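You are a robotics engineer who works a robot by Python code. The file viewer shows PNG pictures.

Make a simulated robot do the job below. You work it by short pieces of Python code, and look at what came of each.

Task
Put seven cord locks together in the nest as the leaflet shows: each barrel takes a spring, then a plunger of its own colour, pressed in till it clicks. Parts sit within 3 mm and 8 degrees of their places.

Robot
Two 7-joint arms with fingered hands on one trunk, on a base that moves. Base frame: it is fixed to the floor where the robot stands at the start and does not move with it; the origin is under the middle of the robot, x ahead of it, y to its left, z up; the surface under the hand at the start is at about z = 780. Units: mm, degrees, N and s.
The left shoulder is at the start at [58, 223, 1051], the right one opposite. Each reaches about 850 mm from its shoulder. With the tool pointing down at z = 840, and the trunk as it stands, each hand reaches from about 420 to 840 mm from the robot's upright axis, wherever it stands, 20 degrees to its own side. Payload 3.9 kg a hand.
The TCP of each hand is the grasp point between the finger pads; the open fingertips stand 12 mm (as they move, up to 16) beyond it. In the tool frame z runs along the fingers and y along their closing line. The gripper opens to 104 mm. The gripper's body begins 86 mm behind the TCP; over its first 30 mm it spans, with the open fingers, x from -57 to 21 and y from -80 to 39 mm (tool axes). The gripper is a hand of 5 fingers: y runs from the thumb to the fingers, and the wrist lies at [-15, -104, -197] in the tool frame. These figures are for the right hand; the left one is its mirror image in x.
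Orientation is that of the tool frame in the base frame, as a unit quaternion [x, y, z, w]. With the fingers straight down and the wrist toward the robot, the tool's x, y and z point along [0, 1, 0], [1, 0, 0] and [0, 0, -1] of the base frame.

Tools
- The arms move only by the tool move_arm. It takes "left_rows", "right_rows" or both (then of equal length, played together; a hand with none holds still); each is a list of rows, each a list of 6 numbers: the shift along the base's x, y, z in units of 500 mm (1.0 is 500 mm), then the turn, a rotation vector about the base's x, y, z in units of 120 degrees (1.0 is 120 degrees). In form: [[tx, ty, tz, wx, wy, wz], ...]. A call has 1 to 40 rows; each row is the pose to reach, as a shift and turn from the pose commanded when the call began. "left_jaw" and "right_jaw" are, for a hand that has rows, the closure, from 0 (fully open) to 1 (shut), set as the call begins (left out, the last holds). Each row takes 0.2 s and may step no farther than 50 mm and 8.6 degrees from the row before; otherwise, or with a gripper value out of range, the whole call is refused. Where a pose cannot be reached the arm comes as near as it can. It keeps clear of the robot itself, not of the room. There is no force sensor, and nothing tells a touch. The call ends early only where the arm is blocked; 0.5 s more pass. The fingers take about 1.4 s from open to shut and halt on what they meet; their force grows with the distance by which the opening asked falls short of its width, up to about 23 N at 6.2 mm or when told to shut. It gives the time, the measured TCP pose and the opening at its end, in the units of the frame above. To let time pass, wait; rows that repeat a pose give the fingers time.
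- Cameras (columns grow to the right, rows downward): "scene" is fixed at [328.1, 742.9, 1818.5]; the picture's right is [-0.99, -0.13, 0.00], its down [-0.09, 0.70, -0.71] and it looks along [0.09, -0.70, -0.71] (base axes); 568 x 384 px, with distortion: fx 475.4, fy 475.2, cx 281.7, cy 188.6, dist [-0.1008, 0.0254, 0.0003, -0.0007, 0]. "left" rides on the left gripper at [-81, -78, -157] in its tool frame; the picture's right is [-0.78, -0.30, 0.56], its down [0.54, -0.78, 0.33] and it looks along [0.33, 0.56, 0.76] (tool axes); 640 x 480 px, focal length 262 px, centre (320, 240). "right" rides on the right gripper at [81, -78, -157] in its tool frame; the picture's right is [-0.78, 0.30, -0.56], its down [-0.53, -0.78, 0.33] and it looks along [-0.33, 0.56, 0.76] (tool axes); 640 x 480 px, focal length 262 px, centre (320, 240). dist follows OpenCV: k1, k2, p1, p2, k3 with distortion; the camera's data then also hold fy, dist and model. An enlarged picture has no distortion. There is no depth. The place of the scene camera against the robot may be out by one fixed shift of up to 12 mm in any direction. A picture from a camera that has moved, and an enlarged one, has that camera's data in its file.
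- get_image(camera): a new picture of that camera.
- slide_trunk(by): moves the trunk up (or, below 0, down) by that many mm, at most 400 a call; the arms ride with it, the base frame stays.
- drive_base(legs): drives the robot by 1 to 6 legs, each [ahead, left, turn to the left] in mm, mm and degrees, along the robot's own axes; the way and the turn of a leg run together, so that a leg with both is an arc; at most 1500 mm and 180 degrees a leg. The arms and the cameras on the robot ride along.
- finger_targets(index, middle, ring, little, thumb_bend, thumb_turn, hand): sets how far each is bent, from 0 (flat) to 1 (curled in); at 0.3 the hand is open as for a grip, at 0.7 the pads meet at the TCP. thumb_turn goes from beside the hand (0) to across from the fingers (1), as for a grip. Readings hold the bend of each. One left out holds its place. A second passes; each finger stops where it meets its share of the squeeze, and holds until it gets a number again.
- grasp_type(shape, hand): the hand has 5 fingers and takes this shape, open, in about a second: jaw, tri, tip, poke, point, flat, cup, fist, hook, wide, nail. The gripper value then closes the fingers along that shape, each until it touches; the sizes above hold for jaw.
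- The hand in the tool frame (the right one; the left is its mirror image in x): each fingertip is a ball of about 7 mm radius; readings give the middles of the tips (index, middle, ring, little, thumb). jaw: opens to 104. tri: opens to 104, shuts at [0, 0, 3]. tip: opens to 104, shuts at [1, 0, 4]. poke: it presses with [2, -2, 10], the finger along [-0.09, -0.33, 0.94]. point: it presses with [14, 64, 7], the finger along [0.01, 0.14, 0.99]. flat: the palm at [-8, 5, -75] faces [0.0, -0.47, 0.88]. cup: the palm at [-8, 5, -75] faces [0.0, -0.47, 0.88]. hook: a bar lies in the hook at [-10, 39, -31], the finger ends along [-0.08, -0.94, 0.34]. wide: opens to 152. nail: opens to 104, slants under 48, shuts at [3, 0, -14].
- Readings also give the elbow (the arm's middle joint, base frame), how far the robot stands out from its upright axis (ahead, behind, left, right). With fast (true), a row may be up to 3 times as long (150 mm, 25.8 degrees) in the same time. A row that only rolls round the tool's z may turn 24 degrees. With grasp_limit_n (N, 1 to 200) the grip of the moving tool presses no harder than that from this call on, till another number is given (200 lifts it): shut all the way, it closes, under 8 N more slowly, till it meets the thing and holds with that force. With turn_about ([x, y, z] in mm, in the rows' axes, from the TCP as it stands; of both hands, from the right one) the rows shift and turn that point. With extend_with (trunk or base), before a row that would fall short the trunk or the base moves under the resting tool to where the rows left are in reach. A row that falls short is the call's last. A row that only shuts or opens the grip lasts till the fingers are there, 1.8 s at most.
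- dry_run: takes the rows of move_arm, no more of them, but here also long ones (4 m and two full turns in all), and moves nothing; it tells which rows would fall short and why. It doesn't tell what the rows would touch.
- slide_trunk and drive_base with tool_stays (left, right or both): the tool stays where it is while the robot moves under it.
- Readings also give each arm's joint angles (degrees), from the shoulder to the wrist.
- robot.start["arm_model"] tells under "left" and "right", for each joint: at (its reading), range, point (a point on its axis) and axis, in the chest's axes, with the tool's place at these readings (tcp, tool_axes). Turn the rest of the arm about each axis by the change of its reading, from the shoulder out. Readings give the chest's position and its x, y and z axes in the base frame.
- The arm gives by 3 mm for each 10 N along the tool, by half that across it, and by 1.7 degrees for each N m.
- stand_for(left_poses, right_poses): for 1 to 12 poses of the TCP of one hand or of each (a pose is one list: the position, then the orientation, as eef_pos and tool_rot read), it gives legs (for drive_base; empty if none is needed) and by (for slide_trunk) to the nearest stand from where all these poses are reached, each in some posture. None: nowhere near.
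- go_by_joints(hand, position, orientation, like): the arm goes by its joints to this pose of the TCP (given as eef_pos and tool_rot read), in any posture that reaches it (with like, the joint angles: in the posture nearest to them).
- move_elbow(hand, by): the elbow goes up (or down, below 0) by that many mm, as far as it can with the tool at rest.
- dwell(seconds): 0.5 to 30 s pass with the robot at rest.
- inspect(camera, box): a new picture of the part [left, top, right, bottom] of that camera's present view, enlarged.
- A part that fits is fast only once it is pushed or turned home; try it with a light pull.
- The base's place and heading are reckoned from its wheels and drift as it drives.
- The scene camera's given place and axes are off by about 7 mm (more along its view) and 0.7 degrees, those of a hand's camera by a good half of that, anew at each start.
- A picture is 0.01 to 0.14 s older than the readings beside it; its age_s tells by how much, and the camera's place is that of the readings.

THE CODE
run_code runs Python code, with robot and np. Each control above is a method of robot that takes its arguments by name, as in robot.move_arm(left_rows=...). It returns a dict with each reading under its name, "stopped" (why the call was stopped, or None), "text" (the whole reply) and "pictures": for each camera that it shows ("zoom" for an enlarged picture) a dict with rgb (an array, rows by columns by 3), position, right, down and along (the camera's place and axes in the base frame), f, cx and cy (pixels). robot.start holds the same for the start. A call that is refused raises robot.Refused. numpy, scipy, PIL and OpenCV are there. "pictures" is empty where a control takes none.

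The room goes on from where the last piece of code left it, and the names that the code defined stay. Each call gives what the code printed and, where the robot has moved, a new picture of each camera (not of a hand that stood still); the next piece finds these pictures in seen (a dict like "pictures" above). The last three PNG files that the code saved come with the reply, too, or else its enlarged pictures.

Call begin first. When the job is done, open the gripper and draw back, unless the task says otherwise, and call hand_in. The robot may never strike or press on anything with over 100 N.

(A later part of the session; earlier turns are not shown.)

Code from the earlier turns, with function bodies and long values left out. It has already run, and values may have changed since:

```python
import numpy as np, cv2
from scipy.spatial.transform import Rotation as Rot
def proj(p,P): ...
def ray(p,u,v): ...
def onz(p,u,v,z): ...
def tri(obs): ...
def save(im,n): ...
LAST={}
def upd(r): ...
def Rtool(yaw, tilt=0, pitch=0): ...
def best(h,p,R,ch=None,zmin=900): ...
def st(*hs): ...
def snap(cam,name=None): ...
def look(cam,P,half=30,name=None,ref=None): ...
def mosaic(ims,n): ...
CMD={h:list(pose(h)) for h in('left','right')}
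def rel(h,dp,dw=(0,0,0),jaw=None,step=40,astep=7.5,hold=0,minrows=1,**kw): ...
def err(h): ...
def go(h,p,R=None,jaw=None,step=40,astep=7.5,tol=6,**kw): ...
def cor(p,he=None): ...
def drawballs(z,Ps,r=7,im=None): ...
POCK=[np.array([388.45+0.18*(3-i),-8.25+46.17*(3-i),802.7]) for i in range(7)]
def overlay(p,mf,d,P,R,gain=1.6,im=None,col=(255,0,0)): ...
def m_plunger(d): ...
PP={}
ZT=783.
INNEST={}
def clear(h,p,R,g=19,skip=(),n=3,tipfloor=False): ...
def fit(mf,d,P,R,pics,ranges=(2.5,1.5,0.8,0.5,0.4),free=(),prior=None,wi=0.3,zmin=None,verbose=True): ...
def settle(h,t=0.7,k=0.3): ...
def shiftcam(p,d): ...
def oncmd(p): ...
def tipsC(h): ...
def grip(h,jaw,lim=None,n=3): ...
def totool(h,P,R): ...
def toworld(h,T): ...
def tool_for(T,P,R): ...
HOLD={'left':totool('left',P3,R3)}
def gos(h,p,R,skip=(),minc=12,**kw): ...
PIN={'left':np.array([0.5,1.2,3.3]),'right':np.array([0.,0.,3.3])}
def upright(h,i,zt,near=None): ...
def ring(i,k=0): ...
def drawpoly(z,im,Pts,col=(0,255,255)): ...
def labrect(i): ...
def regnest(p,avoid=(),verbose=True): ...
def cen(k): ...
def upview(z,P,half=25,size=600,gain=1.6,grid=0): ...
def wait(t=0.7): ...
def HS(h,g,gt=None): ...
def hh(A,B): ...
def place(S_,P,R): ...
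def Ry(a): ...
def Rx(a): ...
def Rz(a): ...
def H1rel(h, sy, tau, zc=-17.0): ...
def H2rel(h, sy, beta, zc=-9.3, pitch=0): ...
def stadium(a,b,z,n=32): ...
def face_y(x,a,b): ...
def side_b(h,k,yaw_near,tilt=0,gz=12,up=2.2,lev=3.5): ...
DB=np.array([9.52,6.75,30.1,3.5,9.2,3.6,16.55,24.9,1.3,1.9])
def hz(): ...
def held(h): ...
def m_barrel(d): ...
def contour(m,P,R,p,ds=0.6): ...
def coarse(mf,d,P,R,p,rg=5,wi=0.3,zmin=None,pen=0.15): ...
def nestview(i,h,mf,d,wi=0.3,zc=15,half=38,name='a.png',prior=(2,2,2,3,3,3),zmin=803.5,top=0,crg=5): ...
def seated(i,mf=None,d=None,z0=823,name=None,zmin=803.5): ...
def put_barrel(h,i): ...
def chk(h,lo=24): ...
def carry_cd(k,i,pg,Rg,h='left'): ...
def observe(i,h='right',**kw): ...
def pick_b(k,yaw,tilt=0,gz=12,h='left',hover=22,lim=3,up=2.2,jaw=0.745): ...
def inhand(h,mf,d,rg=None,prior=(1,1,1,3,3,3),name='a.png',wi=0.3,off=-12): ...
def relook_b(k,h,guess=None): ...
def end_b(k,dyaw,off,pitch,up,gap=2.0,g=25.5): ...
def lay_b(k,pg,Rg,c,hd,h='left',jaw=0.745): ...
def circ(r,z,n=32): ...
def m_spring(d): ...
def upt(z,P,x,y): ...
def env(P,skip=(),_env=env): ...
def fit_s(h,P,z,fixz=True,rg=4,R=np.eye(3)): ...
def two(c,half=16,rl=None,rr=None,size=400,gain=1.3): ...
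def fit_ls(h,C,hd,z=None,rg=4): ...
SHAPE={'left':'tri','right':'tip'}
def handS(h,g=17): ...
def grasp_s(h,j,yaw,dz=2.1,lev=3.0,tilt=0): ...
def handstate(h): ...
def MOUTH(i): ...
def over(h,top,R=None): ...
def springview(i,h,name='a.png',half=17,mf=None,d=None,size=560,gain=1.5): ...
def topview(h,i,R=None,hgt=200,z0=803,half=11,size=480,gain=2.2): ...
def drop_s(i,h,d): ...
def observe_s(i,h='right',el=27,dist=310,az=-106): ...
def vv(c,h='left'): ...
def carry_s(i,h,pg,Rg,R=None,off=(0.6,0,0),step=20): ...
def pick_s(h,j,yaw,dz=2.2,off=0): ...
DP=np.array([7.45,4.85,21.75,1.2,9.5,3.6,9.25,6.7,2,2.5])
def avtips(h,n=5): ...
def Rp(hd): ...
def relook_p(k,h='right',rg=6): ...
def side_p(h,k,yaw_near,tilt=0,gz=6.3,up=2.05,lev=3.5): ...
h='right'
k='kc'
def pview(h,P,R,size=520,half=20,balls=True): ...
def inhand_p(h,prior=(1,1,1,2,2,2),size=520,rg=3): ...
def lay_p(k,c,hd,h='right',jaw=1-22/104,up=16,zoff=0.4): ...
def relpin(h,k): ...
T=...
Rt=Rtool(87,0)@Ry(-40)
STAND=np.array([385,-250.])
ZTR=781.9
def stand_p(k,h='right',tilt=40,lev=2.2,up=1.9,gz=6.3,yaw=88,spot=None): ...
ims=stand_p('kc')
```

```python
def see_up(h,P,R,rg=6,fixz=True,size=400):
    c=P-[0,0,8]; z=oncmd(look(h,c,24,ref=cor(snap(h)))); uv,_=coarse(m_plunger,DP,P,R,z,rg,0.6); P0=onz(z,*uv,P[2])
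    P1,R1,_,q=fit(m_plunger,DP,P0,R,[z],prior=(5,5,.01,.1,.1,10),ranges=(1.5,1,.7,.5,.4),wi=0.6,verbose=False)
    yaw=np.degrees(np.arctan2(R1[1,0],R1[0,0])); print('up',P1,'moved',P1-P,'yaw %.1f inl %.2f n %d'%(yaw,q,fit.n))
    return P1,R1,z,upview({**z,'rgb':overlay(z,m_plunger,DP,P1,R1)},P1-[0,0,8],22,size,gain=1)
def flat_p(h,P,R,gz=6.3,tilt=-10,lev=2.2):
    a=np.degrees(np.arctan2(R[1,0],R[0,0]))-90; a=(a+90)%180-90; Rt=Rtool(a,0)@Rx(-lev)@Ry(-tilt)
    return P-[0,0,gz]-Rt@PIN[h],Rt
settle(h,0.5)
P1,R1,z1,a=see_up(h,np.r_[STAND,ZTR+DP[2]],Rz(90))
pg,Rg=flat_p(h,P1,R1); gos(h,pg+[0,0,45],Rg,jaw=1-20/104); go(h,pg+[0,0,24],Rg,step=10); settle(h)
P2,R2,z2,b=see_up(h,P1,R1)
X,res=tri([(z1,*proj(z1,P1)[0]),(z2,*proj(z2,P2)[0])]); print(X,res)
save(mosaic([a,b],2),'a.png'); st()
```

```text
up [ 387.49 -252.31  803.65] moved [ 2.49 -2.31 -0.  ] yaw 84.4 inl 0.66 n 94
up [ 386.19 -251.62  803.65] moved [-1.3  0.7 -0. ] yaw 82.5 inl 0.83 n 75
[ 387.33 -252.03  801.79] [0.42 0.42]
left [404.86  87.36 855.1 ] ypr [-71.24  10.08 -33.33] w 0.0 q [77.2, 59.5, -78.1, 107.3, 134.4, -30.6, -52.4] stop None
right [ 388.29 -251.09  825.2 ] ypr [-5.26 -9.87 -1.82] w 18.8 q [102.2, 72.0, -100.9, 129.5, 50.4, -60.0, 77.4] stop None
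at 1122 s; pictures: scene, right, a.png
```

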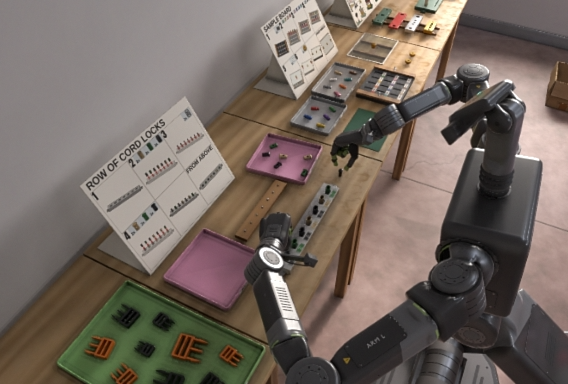

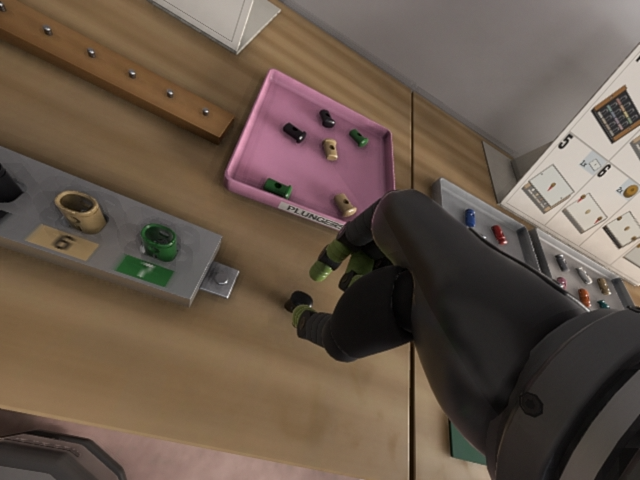

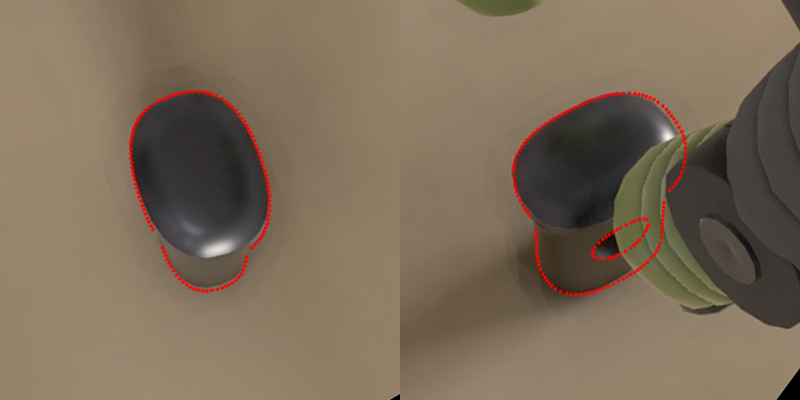

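```python
P3=onz(z2,*proj(z2,P2)[0],802.7); R3=Rz(83.5); pg,Rg=flat_p(h,P3,R3)
go(h,pg+[0,0,14],Rg,step=6); go(h,pg,Rg,step=3); wait(0.5)
def two_p(h,P,R,half=22,size=520,balls=True):
    o='left' if h=='right' else 'right'; ims=[]; Z=[]; W=tipsC(h)
    for cam in(h,o):
        c=P-[0,0,6]; z=oncmd(look(cam,c,half,ref=cor(snap(cam)))); Z.append(z); im=overlay(z,m_plunger,DP,P,R,gain=1.8)
        if balls: im=drawballs(z,W[4:],8.2,drawballs(z,W[:1],7,im))
        ims.append(upview({**z,'rgb':im},c,half,size,gain=1,grid=5))
    return ims,Z
ims,Z=two_p(h,P3,R3); save(mosaic(ims,2),'a.png')
```

```text
at 1125 s; pictures: scene, right, a.png
```

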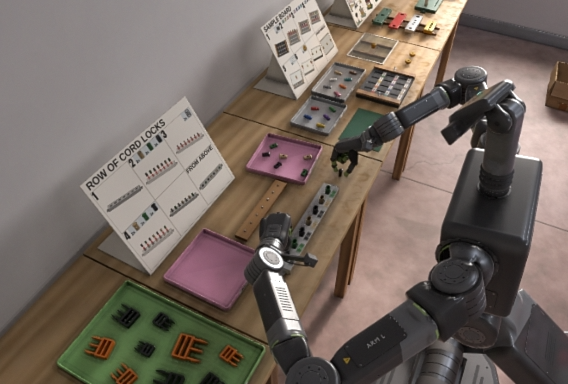

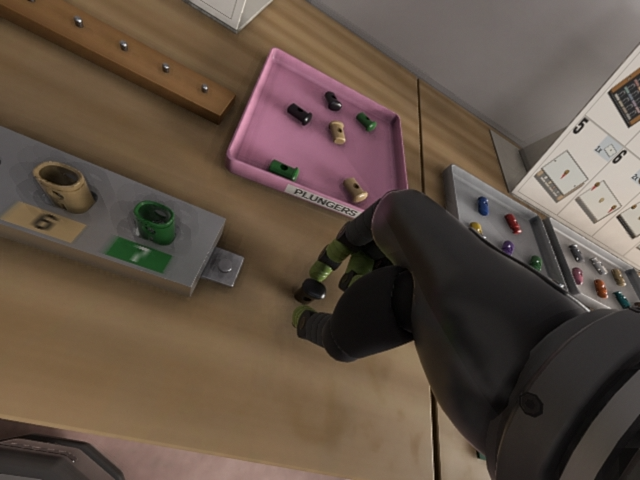

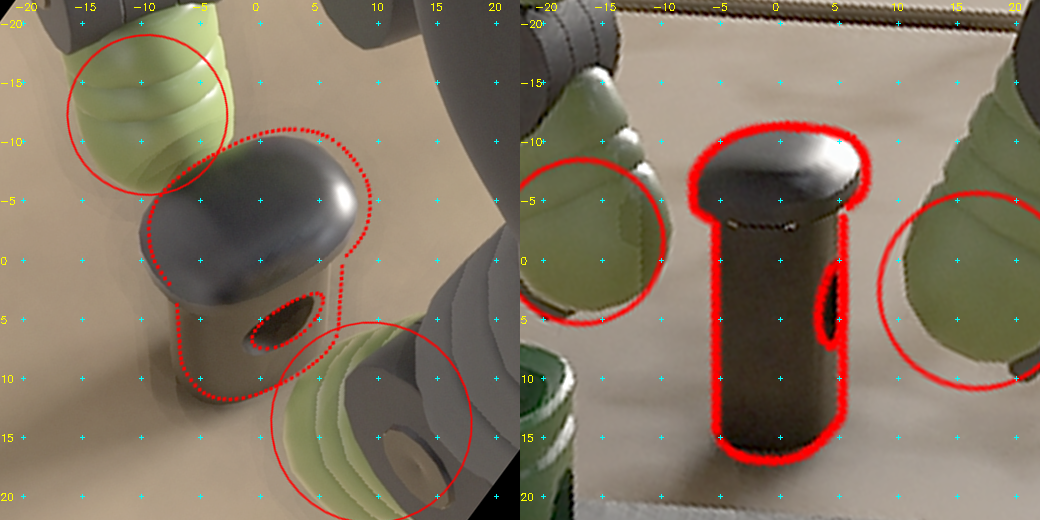

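```python
rel(h,[0.6,0.6,-0.7],step=2); wait(0.5); pg=CMD[h][0].copy()
grip(h,1.0,3); wait(0.5); HOLD[h]=totool(h,P3+[0,0.6,0],R3)
ims,Z=two_p(h,*toworld(h,HOLD[h]),size=400,balls=False)
go(h,pg+[0,0,3],Rg,step=1.5); go(h,pg+[0,0,10],Rg,step=4); wait(2); print(held(h))
ims2,Z=two_p(h,*toworld(h,HOLD[h]),size=400,balls=False)
save(mosaic(ims+ims2,4),'a.png')
```

```text
width 4.5 [  0.3   9.4   4.7  -0.2 -13.3   2.7] [-0.23 -1.08 -0.09] [0.04 0.24 0.24]
22.7
at 1131 s; pictures: scene, right, a.png
```

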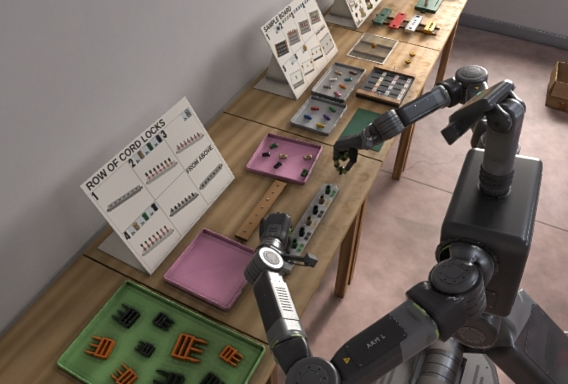

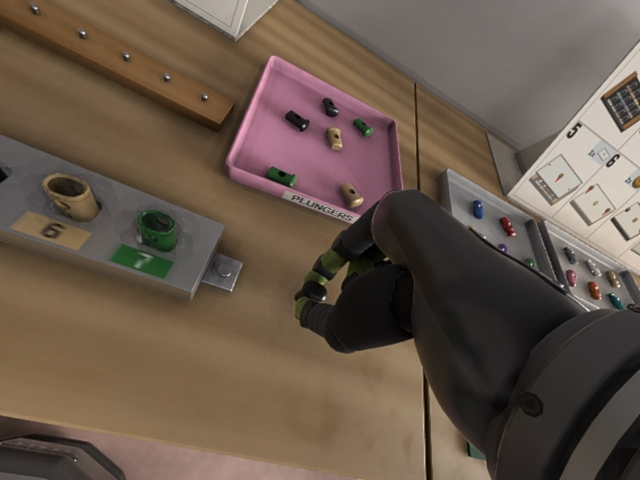

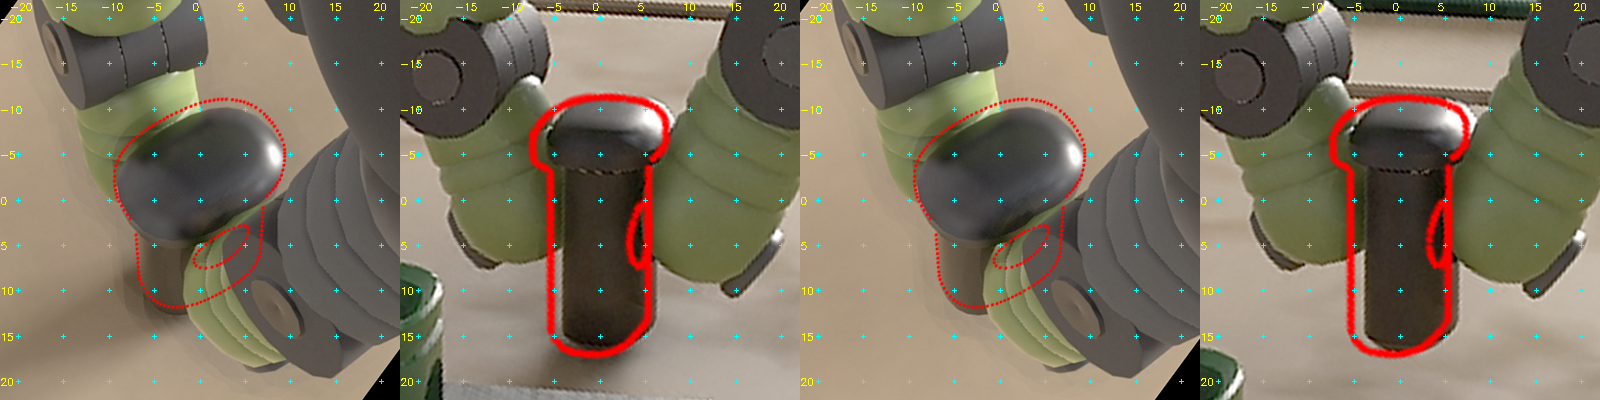

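```python
HOLD[h]=(HOLD[h][0]+CMD[h][1].T@np.array([-0.9,0,0]),HOLD[h][1])
def plview(i,h='right',name='a.png',half=22,size=600,gain=1.8,crg=2.5):
    o='left' if h=='right' else 'right'; P,R=toworld(h,HOLD[h]); Z=[]; ims=[]; c=(P+MOUTH(i))/2
    for cam in(h,o):
        ref=cor(snap(cam)); z=regnest(oncmd(look(cam,POCK[i]+[-6,0,8],40,ref=ref)),[(i,P[2]+5)],verbose=False); sh=z.get('shift',np.zeros(3))
        z2=shiftcam(oncmd(look(cam,c,half,ref=ref)),sh); z2['hands']=z['hands']; z2['shift']=sh; Z.append(z2)
    Z[1]['hands'][h]=Z[0]['hands'][h]; P=P+Z[0]['shift']
    Pb,Rb,_,qb=fit(m_barrel,DB,MOUTH(i),Rz(90.2),Z,prior=(.5,.5,.3,1,1,1),ranges=(1.2,.8,.5),zmin=804,verbose=False)
    zm=Pb[2]+2 if P[2]-DP[2]<Pb[2]+2 else None
    cs=[coarse(m_plunger,DP,P,R,z,crg,0.6,zm) for z in Z]; P0,res=tri([(z,*c_[0]) for z,c_ in zip(Z,cs)])
    P1,R1,_,q=fit(m_plunger,DP,P0,R,Z,prior=(1,1,1,3,3,3),ranges=(1.2,.9,.7,.5),wi=0.6,verbose=False,zmin=zm)
    tip=P1-R1[:,2]*DP[2]; yaw=lambda R:(np.degrees(np.arctan2(R[1,0],R[0,0]))-90.2+90)%180-90
    print('shifts',Z[0]['shift'],Z[1]['shift'],'mouth',Pb-MOUTH(i),'yaw %.1f'%yaw(Rb),round(qb,2))
    print('d',P1-P,res,'head rel',P1-Pb,'tip rel',tip-Pb,'lean',np.degrees(R1[:2,2]),'yaw %.1f inl %.2f n %d'%(yaw(R1),q,fit.n),'held',held(h))
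    for z in Z:
        im=overlay(z,m_plunger,DP,P1,R1,gain=gain); drawpoly(z,im,stadium(7.7,4.95,0)@Rb.T+Pb)
        ims.append(upview({**z,'rgb':im},c,half,size,gain=1,grid=0))
    if name: save(mosaic(ims,2),name)
    plview.T=totool(h,P1-Z[0]['shift'],R1); plview.tip=tip-Pb; plview.sh=Z[0]['shift']; plview.Pb=Pb; plview.Rb=Rb
    return ims
go(h,pg+[0,0,56],Rg,step=15)
P,R=upright(h,4,856); gos(h,P,R,step=25,minc=5); P,R=upright(h,4,849); go(h,P,R,step=4); settle(h)
plview(4); st()
```

```text
shifts [ 0.39 -0.48 -0.02] [1.82 2.66 0.52] mouth [ 0.17 -0.23 -0.3 ] yaw -0.1 0.46
d [1.76 0.28 0.01] [1.13 1.13] head rel [ 2.08 -0.26 26.46] tip rel [ 3.28 -1.19  4.76] lean [-3.17  2.47] yaw 0.7 inl 0.50 n 143 held 22.7
left [403.77  88.35 855.3 ] ypr [-71.13  10.12 -33.32] w 0.0 q [77.0, 59.5, -78.1, 107.2, 134.5, -30.5, -52.5] stop None
right [390.76 -55.55 845.5 ] ypr [  0.67 -10.11  -2.44] w 4.5 q [102.7, 36.6, -97.2, 125.6, 48.6, -76.3, 98.4] stop None
at 1136 s; pictures: scene, right, a.png
```

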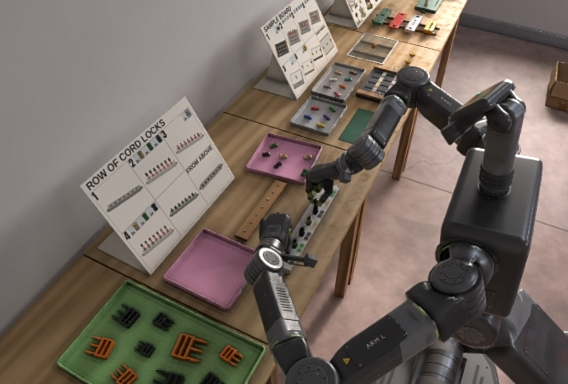

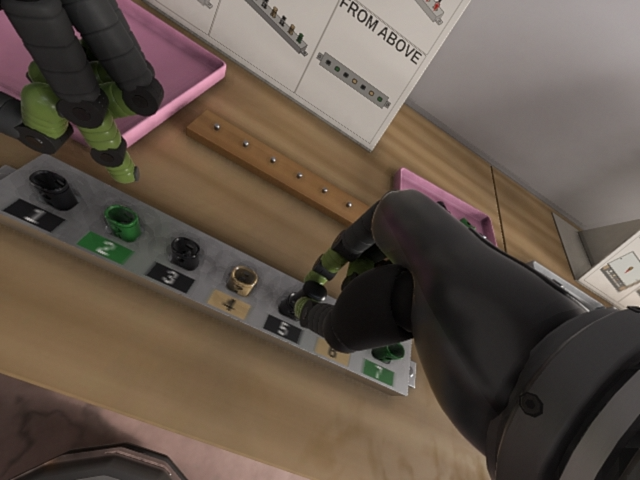

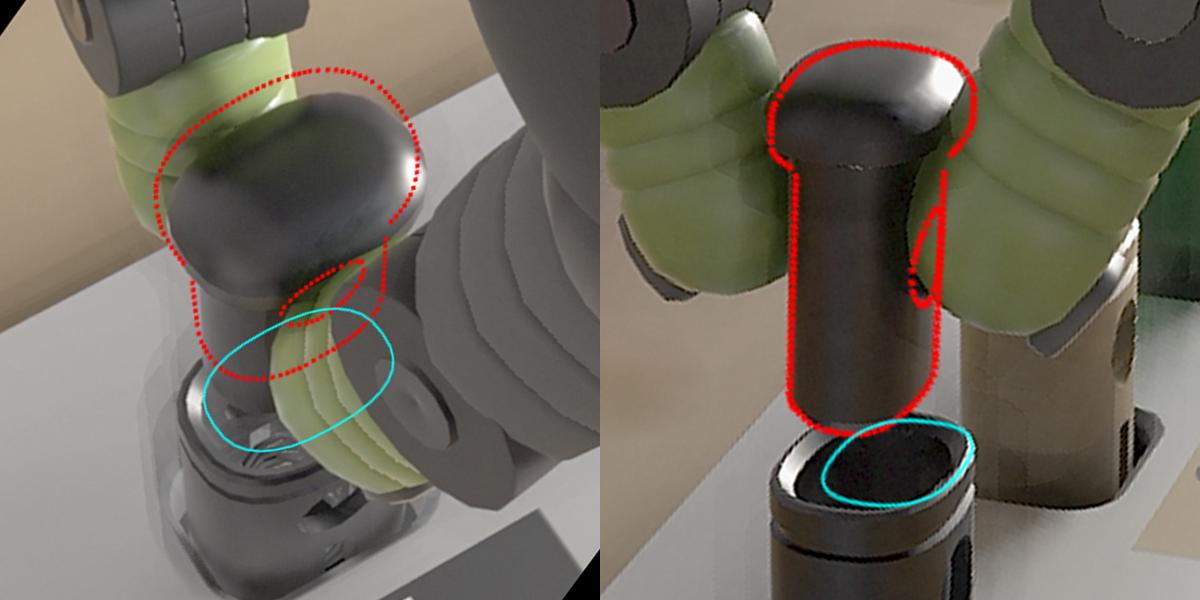

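```python
def regbar(z,i,rg=4,wi=0.7):
    P=MOUTH(i); R=Rz(90.2); uv,_=coarse(m_barrel,DB,P,R,z,rg,wi,804); P0=z['position']+ray(z,*uv)*np.linalg.norm(P-z['position'])
    P1,R1,_,q=fit(m_barrel,DB,P0,R,[z],prior=(.6,.6,.6,.3,.3,.3),ranges=(1,.7,.5),zmin=804,wi=wi,verbose=False)
    d=(P1-z['position'])/np.linalg.norm(P1-z['position']); s=P-P1; s-=d*(s@d)
    z2=shiftcam(z,s); z2['hands']={k:((v[0]+s,v[1],v[2]) if k==z['hand'] else v) for k,v in z['hands'].items()}; z2['shift']=s; z2['q']=q; return z2
def plview(i,h='right',name='a.png',half=24,size=600,gain=1.8,crg=3.5,P=None,R=None,prior=(1,1,1,3,3,3)):
    o='left' if h=='right' else 'right'; inh=P is None
    if inh: P,R=toworld(h,HOLD[h])
    ims=[]; Pb=MOUTH(i); c=(P+Pb-[0,0,10])/2
    Z=[regbar(oncmd(look(cam,c,half+3,ref=cor(snap(cam)))),i) for cam in(h,o)]
    Z[1]['hands'][h]=Z[0]['hands'][h]
    if inh: P=P+Z[0]['shift']
    zm=Pb[2]+1.5 if P[2]-DP[2]<Pb[2]+1.5 else None
    cs=[coarse(m_plunger,DP,P,R,z,crg,0.6,zm) for z in Z]; P0,res=tri([(z,*c_[0]) for z,c_ in zip(Z,cs)])
    P1,R1,_,q=fit(m_plunger,DP,P0,R,Z,prior=prior,ranges=(1.2,.9,.7,.5),wi=0.6,verbose=False,zmin=zm)
    tip=P1-R1[:,2]*DP[2]; yaw=lambda R:(np.degrees(np.arctan2(R[1,0],R[0,0]))-90.2+90)%180-90
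    print('shifts',Z[0]['shift'],Z[1]['shift'],'q %.2f %.2f'%(Z[0]['q'],Z[1]['q']),'d',P1-P,res)
    print('head rel',P1-Pb,'tip rel',tip-Pb,'lean',np.degrees(R1[:2,2]),'yaw %.1f inl %.2f n %d'%(yaw(R1),q,fit.n),'held',held(h))
    for z in Z:
        im=overlay(z,m_plunger,DP,P1,R1,gain=gain); im=overlay(z,m_barrel,DB,Pb,Rz(90.2),im=im,col=(0,255,255))
        ims.append(upview({**z,'rgb':im},c,half,size,gain=1,grid=0))
    if name: save(mosaic(ims,2),name)
    plview.T=totool(h,P1-Z[0]['shift'],R1); plview.tip=tip-Pb; plview.sh=Z[0]['shift']; plview.P=P1; plview.Z=Z
    return ims
plview(4);
```

```text
shifts [ 0.73 -0.73  0.49] [ 0.55  0.41 -0.44] q 0.66 0.62 d [-0.09  0.34 -0.27] [0.07 0.07]
head rel [ 0.74 -0.67 26.38] tip rel [ 1.1  -0.61  4.63] lean [-0.95 -0.16] yaw 1.7 inl 0.84 n 153 held 22.7
at 1136 s; pictures: a.png
```

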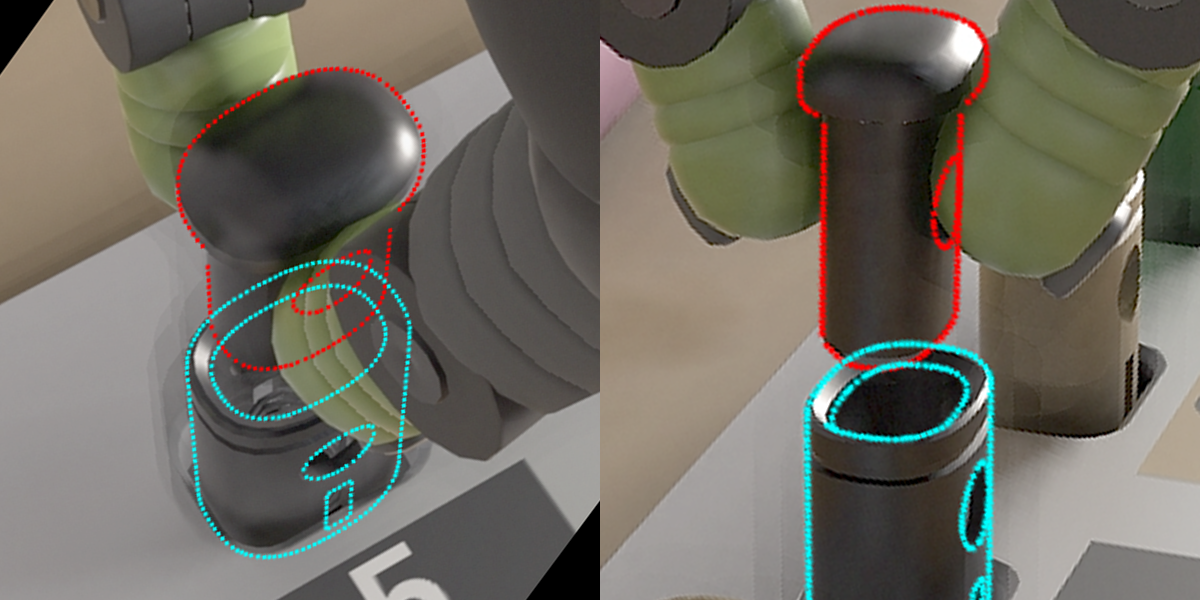

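```python
def aim_p(i,ztip,h='right',step=1.5):
    c=[tool_for(HOLD[h],MOUTH(i)-plview.sh+[0,0,DP[2]+ztip],Rz(a)) for a in(90.2,-89.8)]
    p,R=min(c,key=lambda x:np.linalg.norm(Rot.from_matrix(x[1]@CMD[h][1].T).as_rotvec())); go(h,p,R,step=step,astep=2); wait(0.5)
HOLD[h]=plview.T; aim_p(4,1.5); plview(4);
```

```text
shifts [ 0.13  0.35 -0.05] [ 0.54  0.39 -0.41] q 0.47 0.71 d [-0.25  0.33  0.75] [0.24 0.24]
head rel [-0.85  1.41 23.46] tip rel [-0.28  1.15  1.72] lean [-1.49  0.7 ] yaw -1.2 inl 0.75 n 151 held 22.7
at 1138 s; pictures: scene, right, a.png
```

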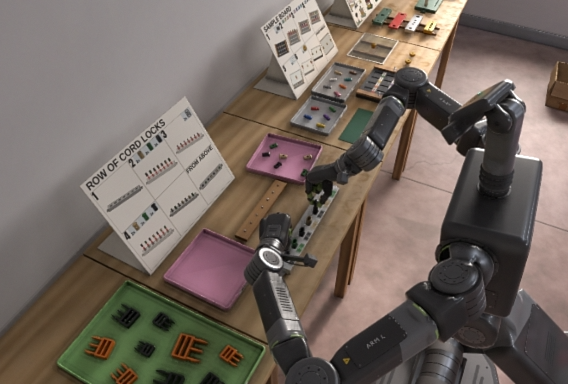

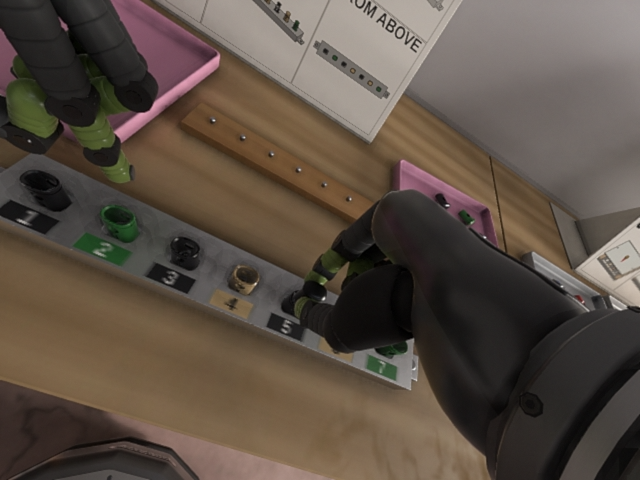

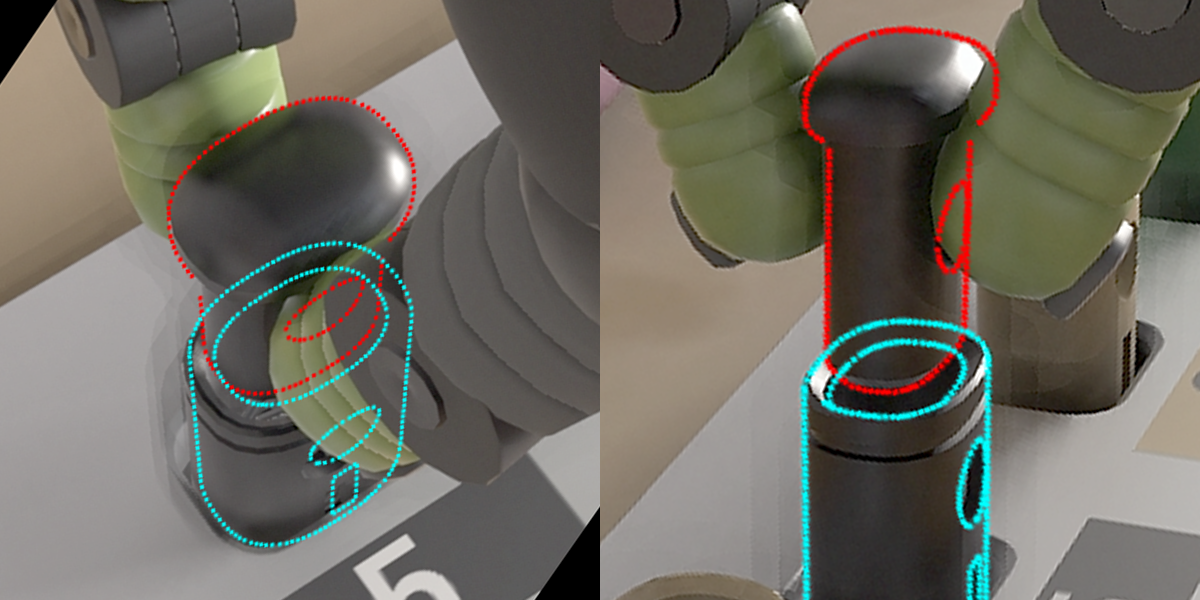

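```python
rel(h,[0.25,-0.4,0]); rel(h,[0,0,-9.5],step=1.2); wait(0.5); print(err(h)); plview(4);
```

```text
(array([ 0.34, -1.52,  0.2 ]), array([-0.42,  0.11, -0.06]))
shifts [-0.8   0.35 -0.45] [ 0.82  0.55 -0.54] q 0.62 0.80 d [-0.34  0.46  0.83] [0.36 0.36]
head rel [-1.62  1.13 13.64] tip rel [ 0.12  0.57 -8.03] lean [-4.59  1.49] yaw -1.4 inl 0.63 n 95 held 22.7
at 1141 s; pictures: scene, right, a.png
```

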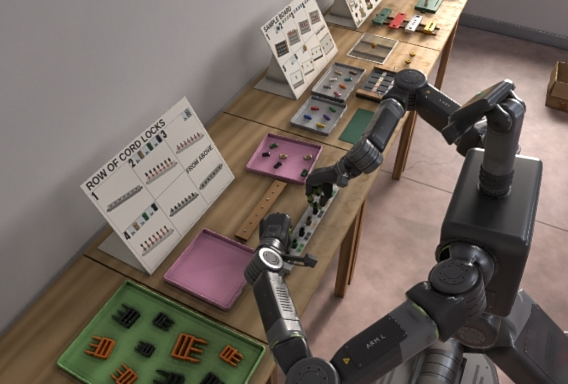

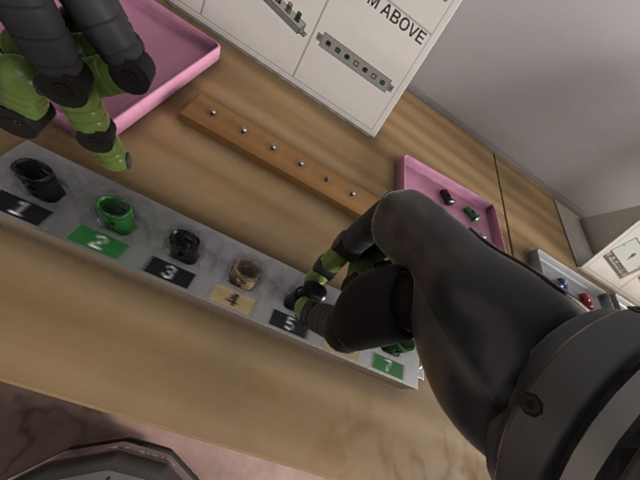

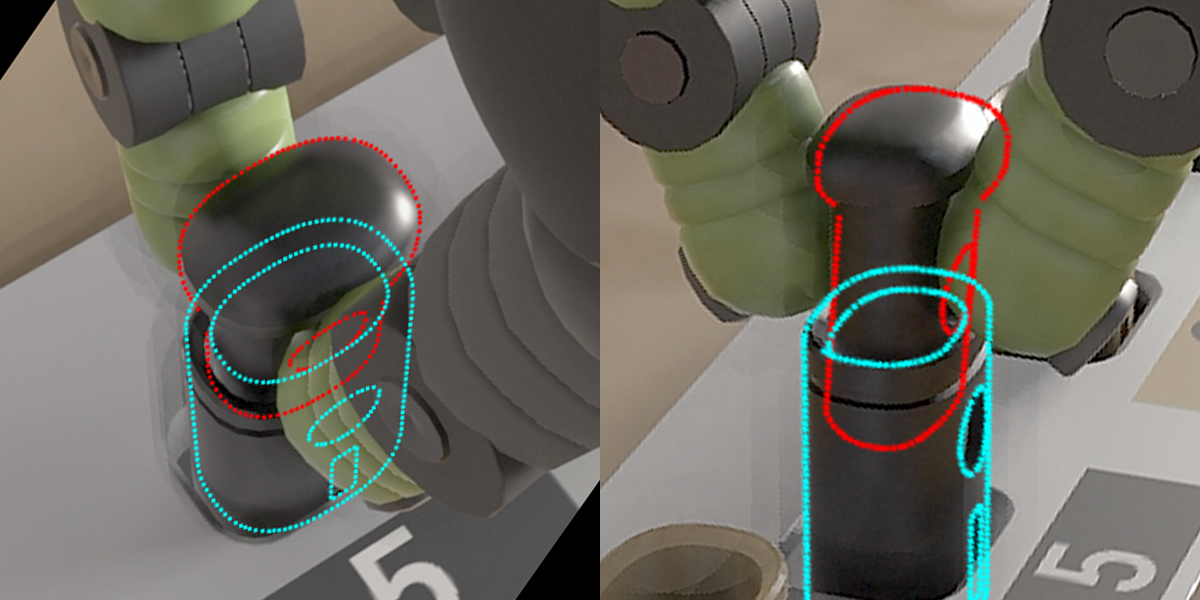

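```python
grip(h,1-20/104); wait(0.5); rel(h,[0,0,30],step=8); rel(h,[25,0,10],step=15); settle(h,0.5)
def rest(i,hz_=6,name='a.png',half=20,size=600,cams=('right','left'),gain=1.8):
    Pb=MOUTH(i); c=Pb+[0,0,-2]; R=Rz(90.2)
    Z=[regbar(oncmd(look(cam,c,half+3,ref=cor(snap(cam)))),i) for cam in cams]; out=[]; ims=[]
    for z in Z:
        bq=[]
        for dz in np.arange(0,16,1.5):
            P1,R1,_,q=fit(m_plunger,DP,Pb+[0,0,dz],R,[z],prior=(.15,.15,3,.2,.2,.2),ranges=(1,.6,.4),wi=0.7,verbose=False,zmin=Pb[2]+dz-0.5); bq.append((q*min(fit.n,60),P1[2]-Pb[2],P1))
        q,dz,P1=max(bq,key=lambda x:x[0]); out.append((round(dz,2),round(q)))
        im=overlay(z,m_plunger,DP,P1,R,gain=gain); ims.append(upview({**z,'rgb':im},c,half,size,gain=1,grid=0))
    print('pocket',i,'head underside above rim',out)
    if name: save(mosaic(ims,len(ims)),name)
    return out,ims
rest(4);
```

```text
width 20.4 [ -0.5  16.5   4.8   0.  -18.7   2.4] [ 0.34 -1.52  0.3 ] [-0.32  0.05 -0.22]
no edges
no edges
no edges
pocket 4 head underside above rim [(np.float64(-1.94), 43), (np.float64(6.28), 37)]
at 1145 s; pictures: scene, right, a.png
```

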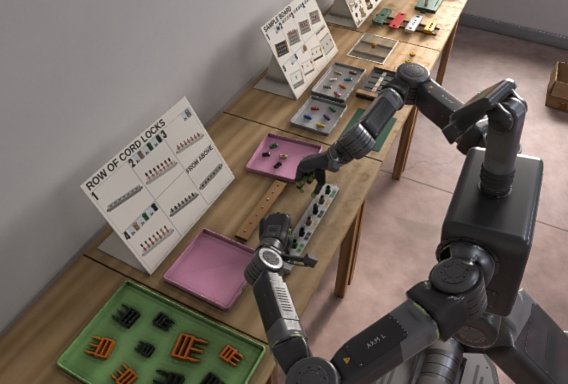

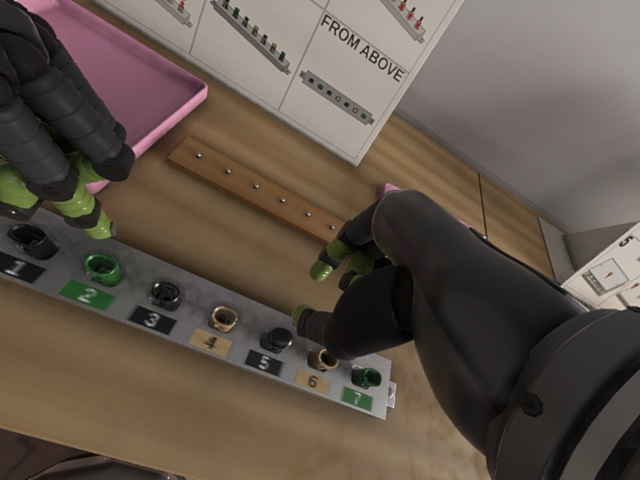

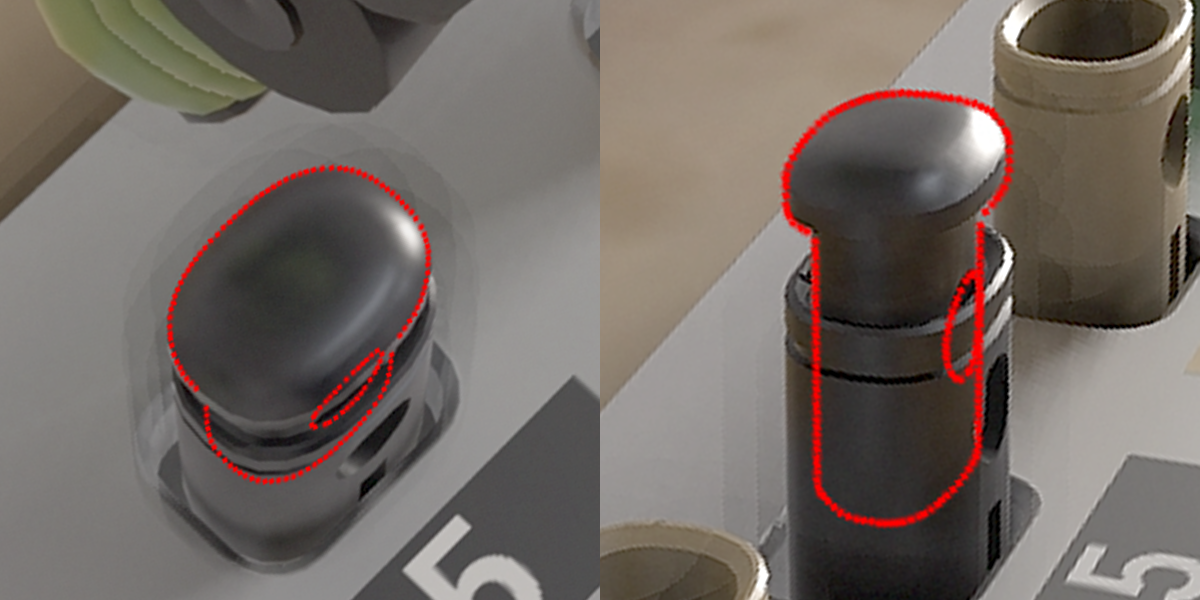

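```python
INNEST[4]=834.
rel(h,[25,0,20],step=20)
upd(robot.grasp_type(shape='poke',hand='right')); SHAPE['right']='poke'; print(LAST['right_fingertips'])
FD=np.array([-0.09,-0.33,0.94]); FD/=np.linalg.norm(FD)
def Rpoke(yaw,frac=1.0):
    ax=np.cross(FD,[0,0,1.]); return Rtool(yaw,0)@Rot.from_rotvec(ax/np.linalg.norm(ax)*np.arccos(FD[2])*frac).as_matrix()
print(Rpoke(30)@FD)
for yaw in (0,20,40,60,80):
    R=Rpoke(yaw); row=[]
    for i in range(7):
        b=best('right',MOUTH(i)+[0,0,8]-R@np.array([1.8,1.3,3.7]),R); row.append((round(float(b[0])),None if b[1] is None else round(b[1][5])))
    print(yaw,row)
```

```text
[[2.1, 4.1, 3.6], [-10.1, -2.3, -44.6], [-25.2, -7.6, -49.3], [-37.9, -9.4, -57.2], [10.5, 0.6, -38.4]]
[ 0.  0. -1.]
0 [(20, -94), (24, -88), (23, -81), (17, -80), (12, -79), (8, -76), (6, -71)]
20 [(32, -79), (25, -66), (19, -63), (15, -60), (11, -56), (10, -50), (9, -43)]
40 [(32, -47), (27, -42), (22, -39), (19, -35), (17, -30), (17, -24), (18, -18)]
60 [(39, -26), (34, -22), (31, -17), (29, -16), (28, -16), (28, -19), (30, -24)]
80 [(43, -31), (47, -30), (44, -29), (42, -33), (41, -42), (42, -51), (44, -61)]
at 1148 s; pictures: scene, right
```

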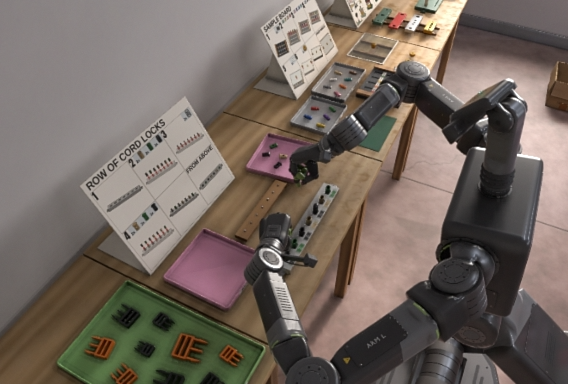

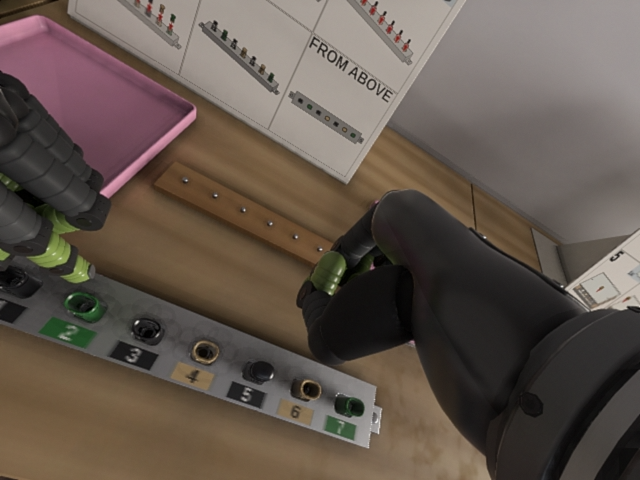

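```python
PK=np.array([1.8,1.6,3.7])
Rk=Rpoke(80); pk=lambda i,zb: MOUTH(i)+[0,0,zb]-Rk@PK
gos(h,pk(4,45),Rk,minc=8); go(h,pk(4,6.3+4.5+7+5),Rk,step=8); settle(h)
print(LAST['right_fingertips'][0])
def pokeview(i,h='right',name='a.png',half=22,size=560):
    o='left' if h=='right' else 'right'; c=MOUTH(i)+[0,0,6]
    zr=regnest(oncmd(look(h,POCK[i]+[-6,0,8],60,ref=cor(snap(h)))),[(i,835)],verbose=True); sh=zr.get('shift',np.zeros(3))
    B=CMD[h][0]+CMD[h][1]@PK+sh; print('ball rel mouth',B-MOUTH(i))
    z=regbar(oncmd(look(o,c,half+3,ref=cor(snap(o)))),i)
    im=overlay(z,m_barrel,DB,MOUTH(i),Rz(90.2),col=(0,255,255),gain=1.8); im=drawballs(z,[B],7,im)
    ims=[upview({**zr,'rgb':drawballs(zr,[B],7)},c,45,size,gain=1.6),upview({**z,'rgb':im},c,half,size,gain=1,grid=2)]
    if name: save(mosaic(ims,2),name)
    return ims
pokeview(4); st()
```

```text
[1.8, 1.4, 2.4]
reg right [-0.77 -0.4  -0.65] n 277 inl 0.90
ball rel mouth [-1.03 -0.66 22.7 ]
left [403.77  88.03 855.4 ] ypr [-71.13  10.12 -33.32] w 0.0 q [76.6, 59.3, -78.1, 107.0, 134.6, -30.5, -52.9] stop None
right [389.19 -58.33 850.3 ] ypr [ 80.74  -5.17 -19.51] w 0.2 q [87.5, 48.8, -84.2, 104.2, 119.4, -42.5, -40.9] stop None
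at 1153 s; pictures: scene, right, a.png
```

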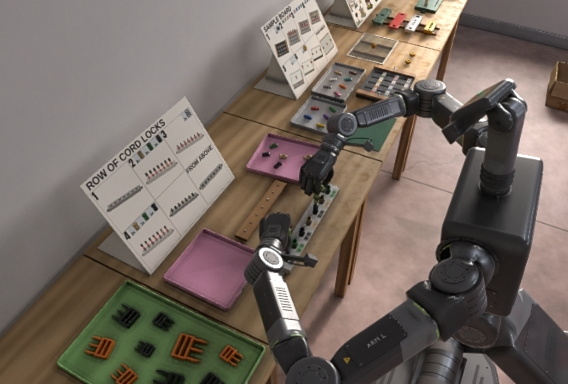

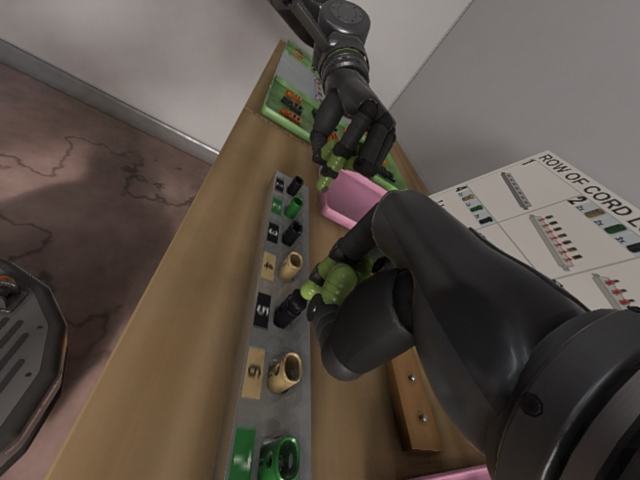

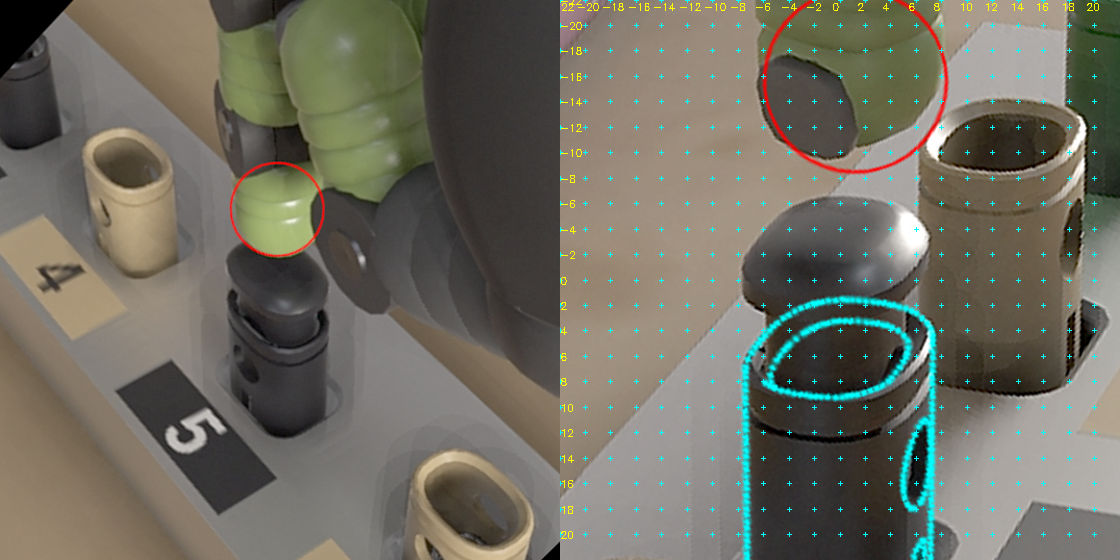

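```python
rel(h,[0.9,0.6,0]); z0=CMD[h][0][2]-22.7   # TCP z with the ball centre at rim level
ims=[]; zl0=pokeview(4,name=None)
def sideshot(i,size=330,half=16,cam='left',sh=None):
    c=MOUTH(i)+[0,0,2]; z=oncmd(look(cam,c,half+3,ref=cor(snap(cam)))); z=shiftcam(z,sh) if sh is not None else z
    return upview(z,c,half,size,gain=1.9,grid=2)
shl=regbar(oncmd(look('left',MOUTH(4),25,ref=cor(snap('left')))),4)['shift']
for zb in (18,16,14,12,10):
    go(h,np.r_[CMD[h][0][:2],z0+zb],step=1.5,tol=12); wait(0.5); print(zb,err(h),LAST['right_fingertips'][0]); ims.append(sideshot(4,sh=shl))
save(mosaic(ims,5),'a.png')
```

```text
reg right [-0.81 -0.88 -0.62] n 278 inl 0.84
ball rel mouth [-0.17 -0.54 22.73]
18 (array([-1.21, -0.26, -0.83]), array([ 0.11, -0.01, -0.11])) [1.8, 1.4, 2.4]
16 (array([-1.74,  0.93, -0.43]), array([ 0.11, -0.01, -0.11])) [1.8, 1.4, 2.4]
14 (array([-1.08,  0.85,  2.07]), array([ 0.11, -0.01, -0.11])) [2.0, 2.0, 3.2]
12 (array([0.85, 1.1 , 2.67]), array([ 0.36,  0.01, -0.14])) [3.3, -2.3, 1.6]
10 (array([0.53, 1.41, 4.47]), array([ 0.48, -0.09, -0.16])) [3.3, -2.3, 1.6]
at 1161 s; pictures: scene, right, a.png
```

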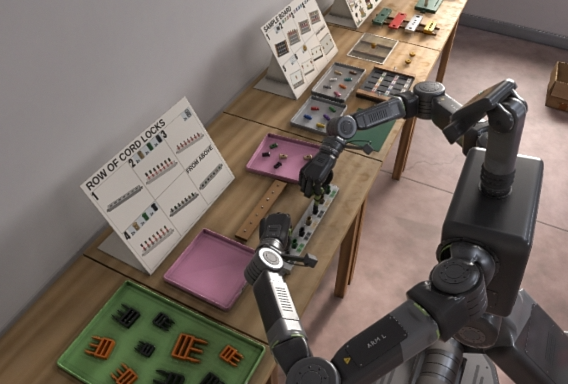

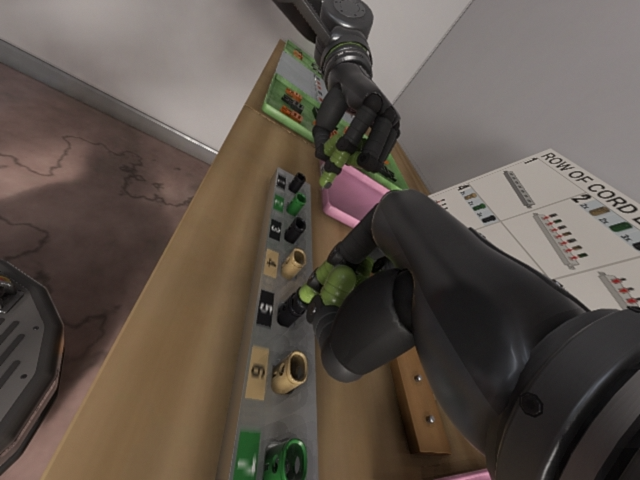

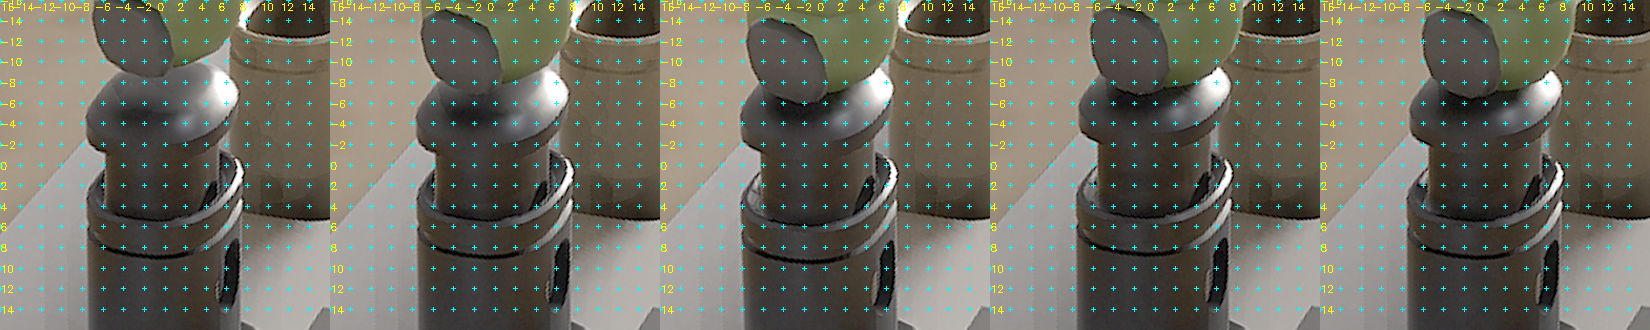

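```python
c=MOUTH(4)+[0,0,15]; z=oncmd(look(h,c,36,ref=cor(snap(h)))); a=upview(z,c,34,600,gain=1.7)
z=oncmd(look('left',c+[0,0,25],60,ref=cor(snap('left')))); b=upview(z,c+[0,0,25],58,600,gain=1.9)
go(h,np.r_[CMD[h][0][:2],z0+26],step=3,tol=12); wait(0.5); print(err(h),LAST['right_fingertips'][0])
z=oncmd(look(h,c,36,ref=cor(snap(h)))); cc=upview(z,c,34,600,gain=1.7)
save(mosaic([a,b,cc],3),'a.png'); rest(4,cams=('left',),name='b.png');
```

```text
(array([-0.45, -0.63, -1.03]), array([ 0.11, -0.01, -0.11])) [1.2, 0.5, 2.7]
no edges
pocket 4 head underside above rim [(np.float64(7.06), 40)]
at 1163 s; pictures: scene, right, a.png, b.png
```

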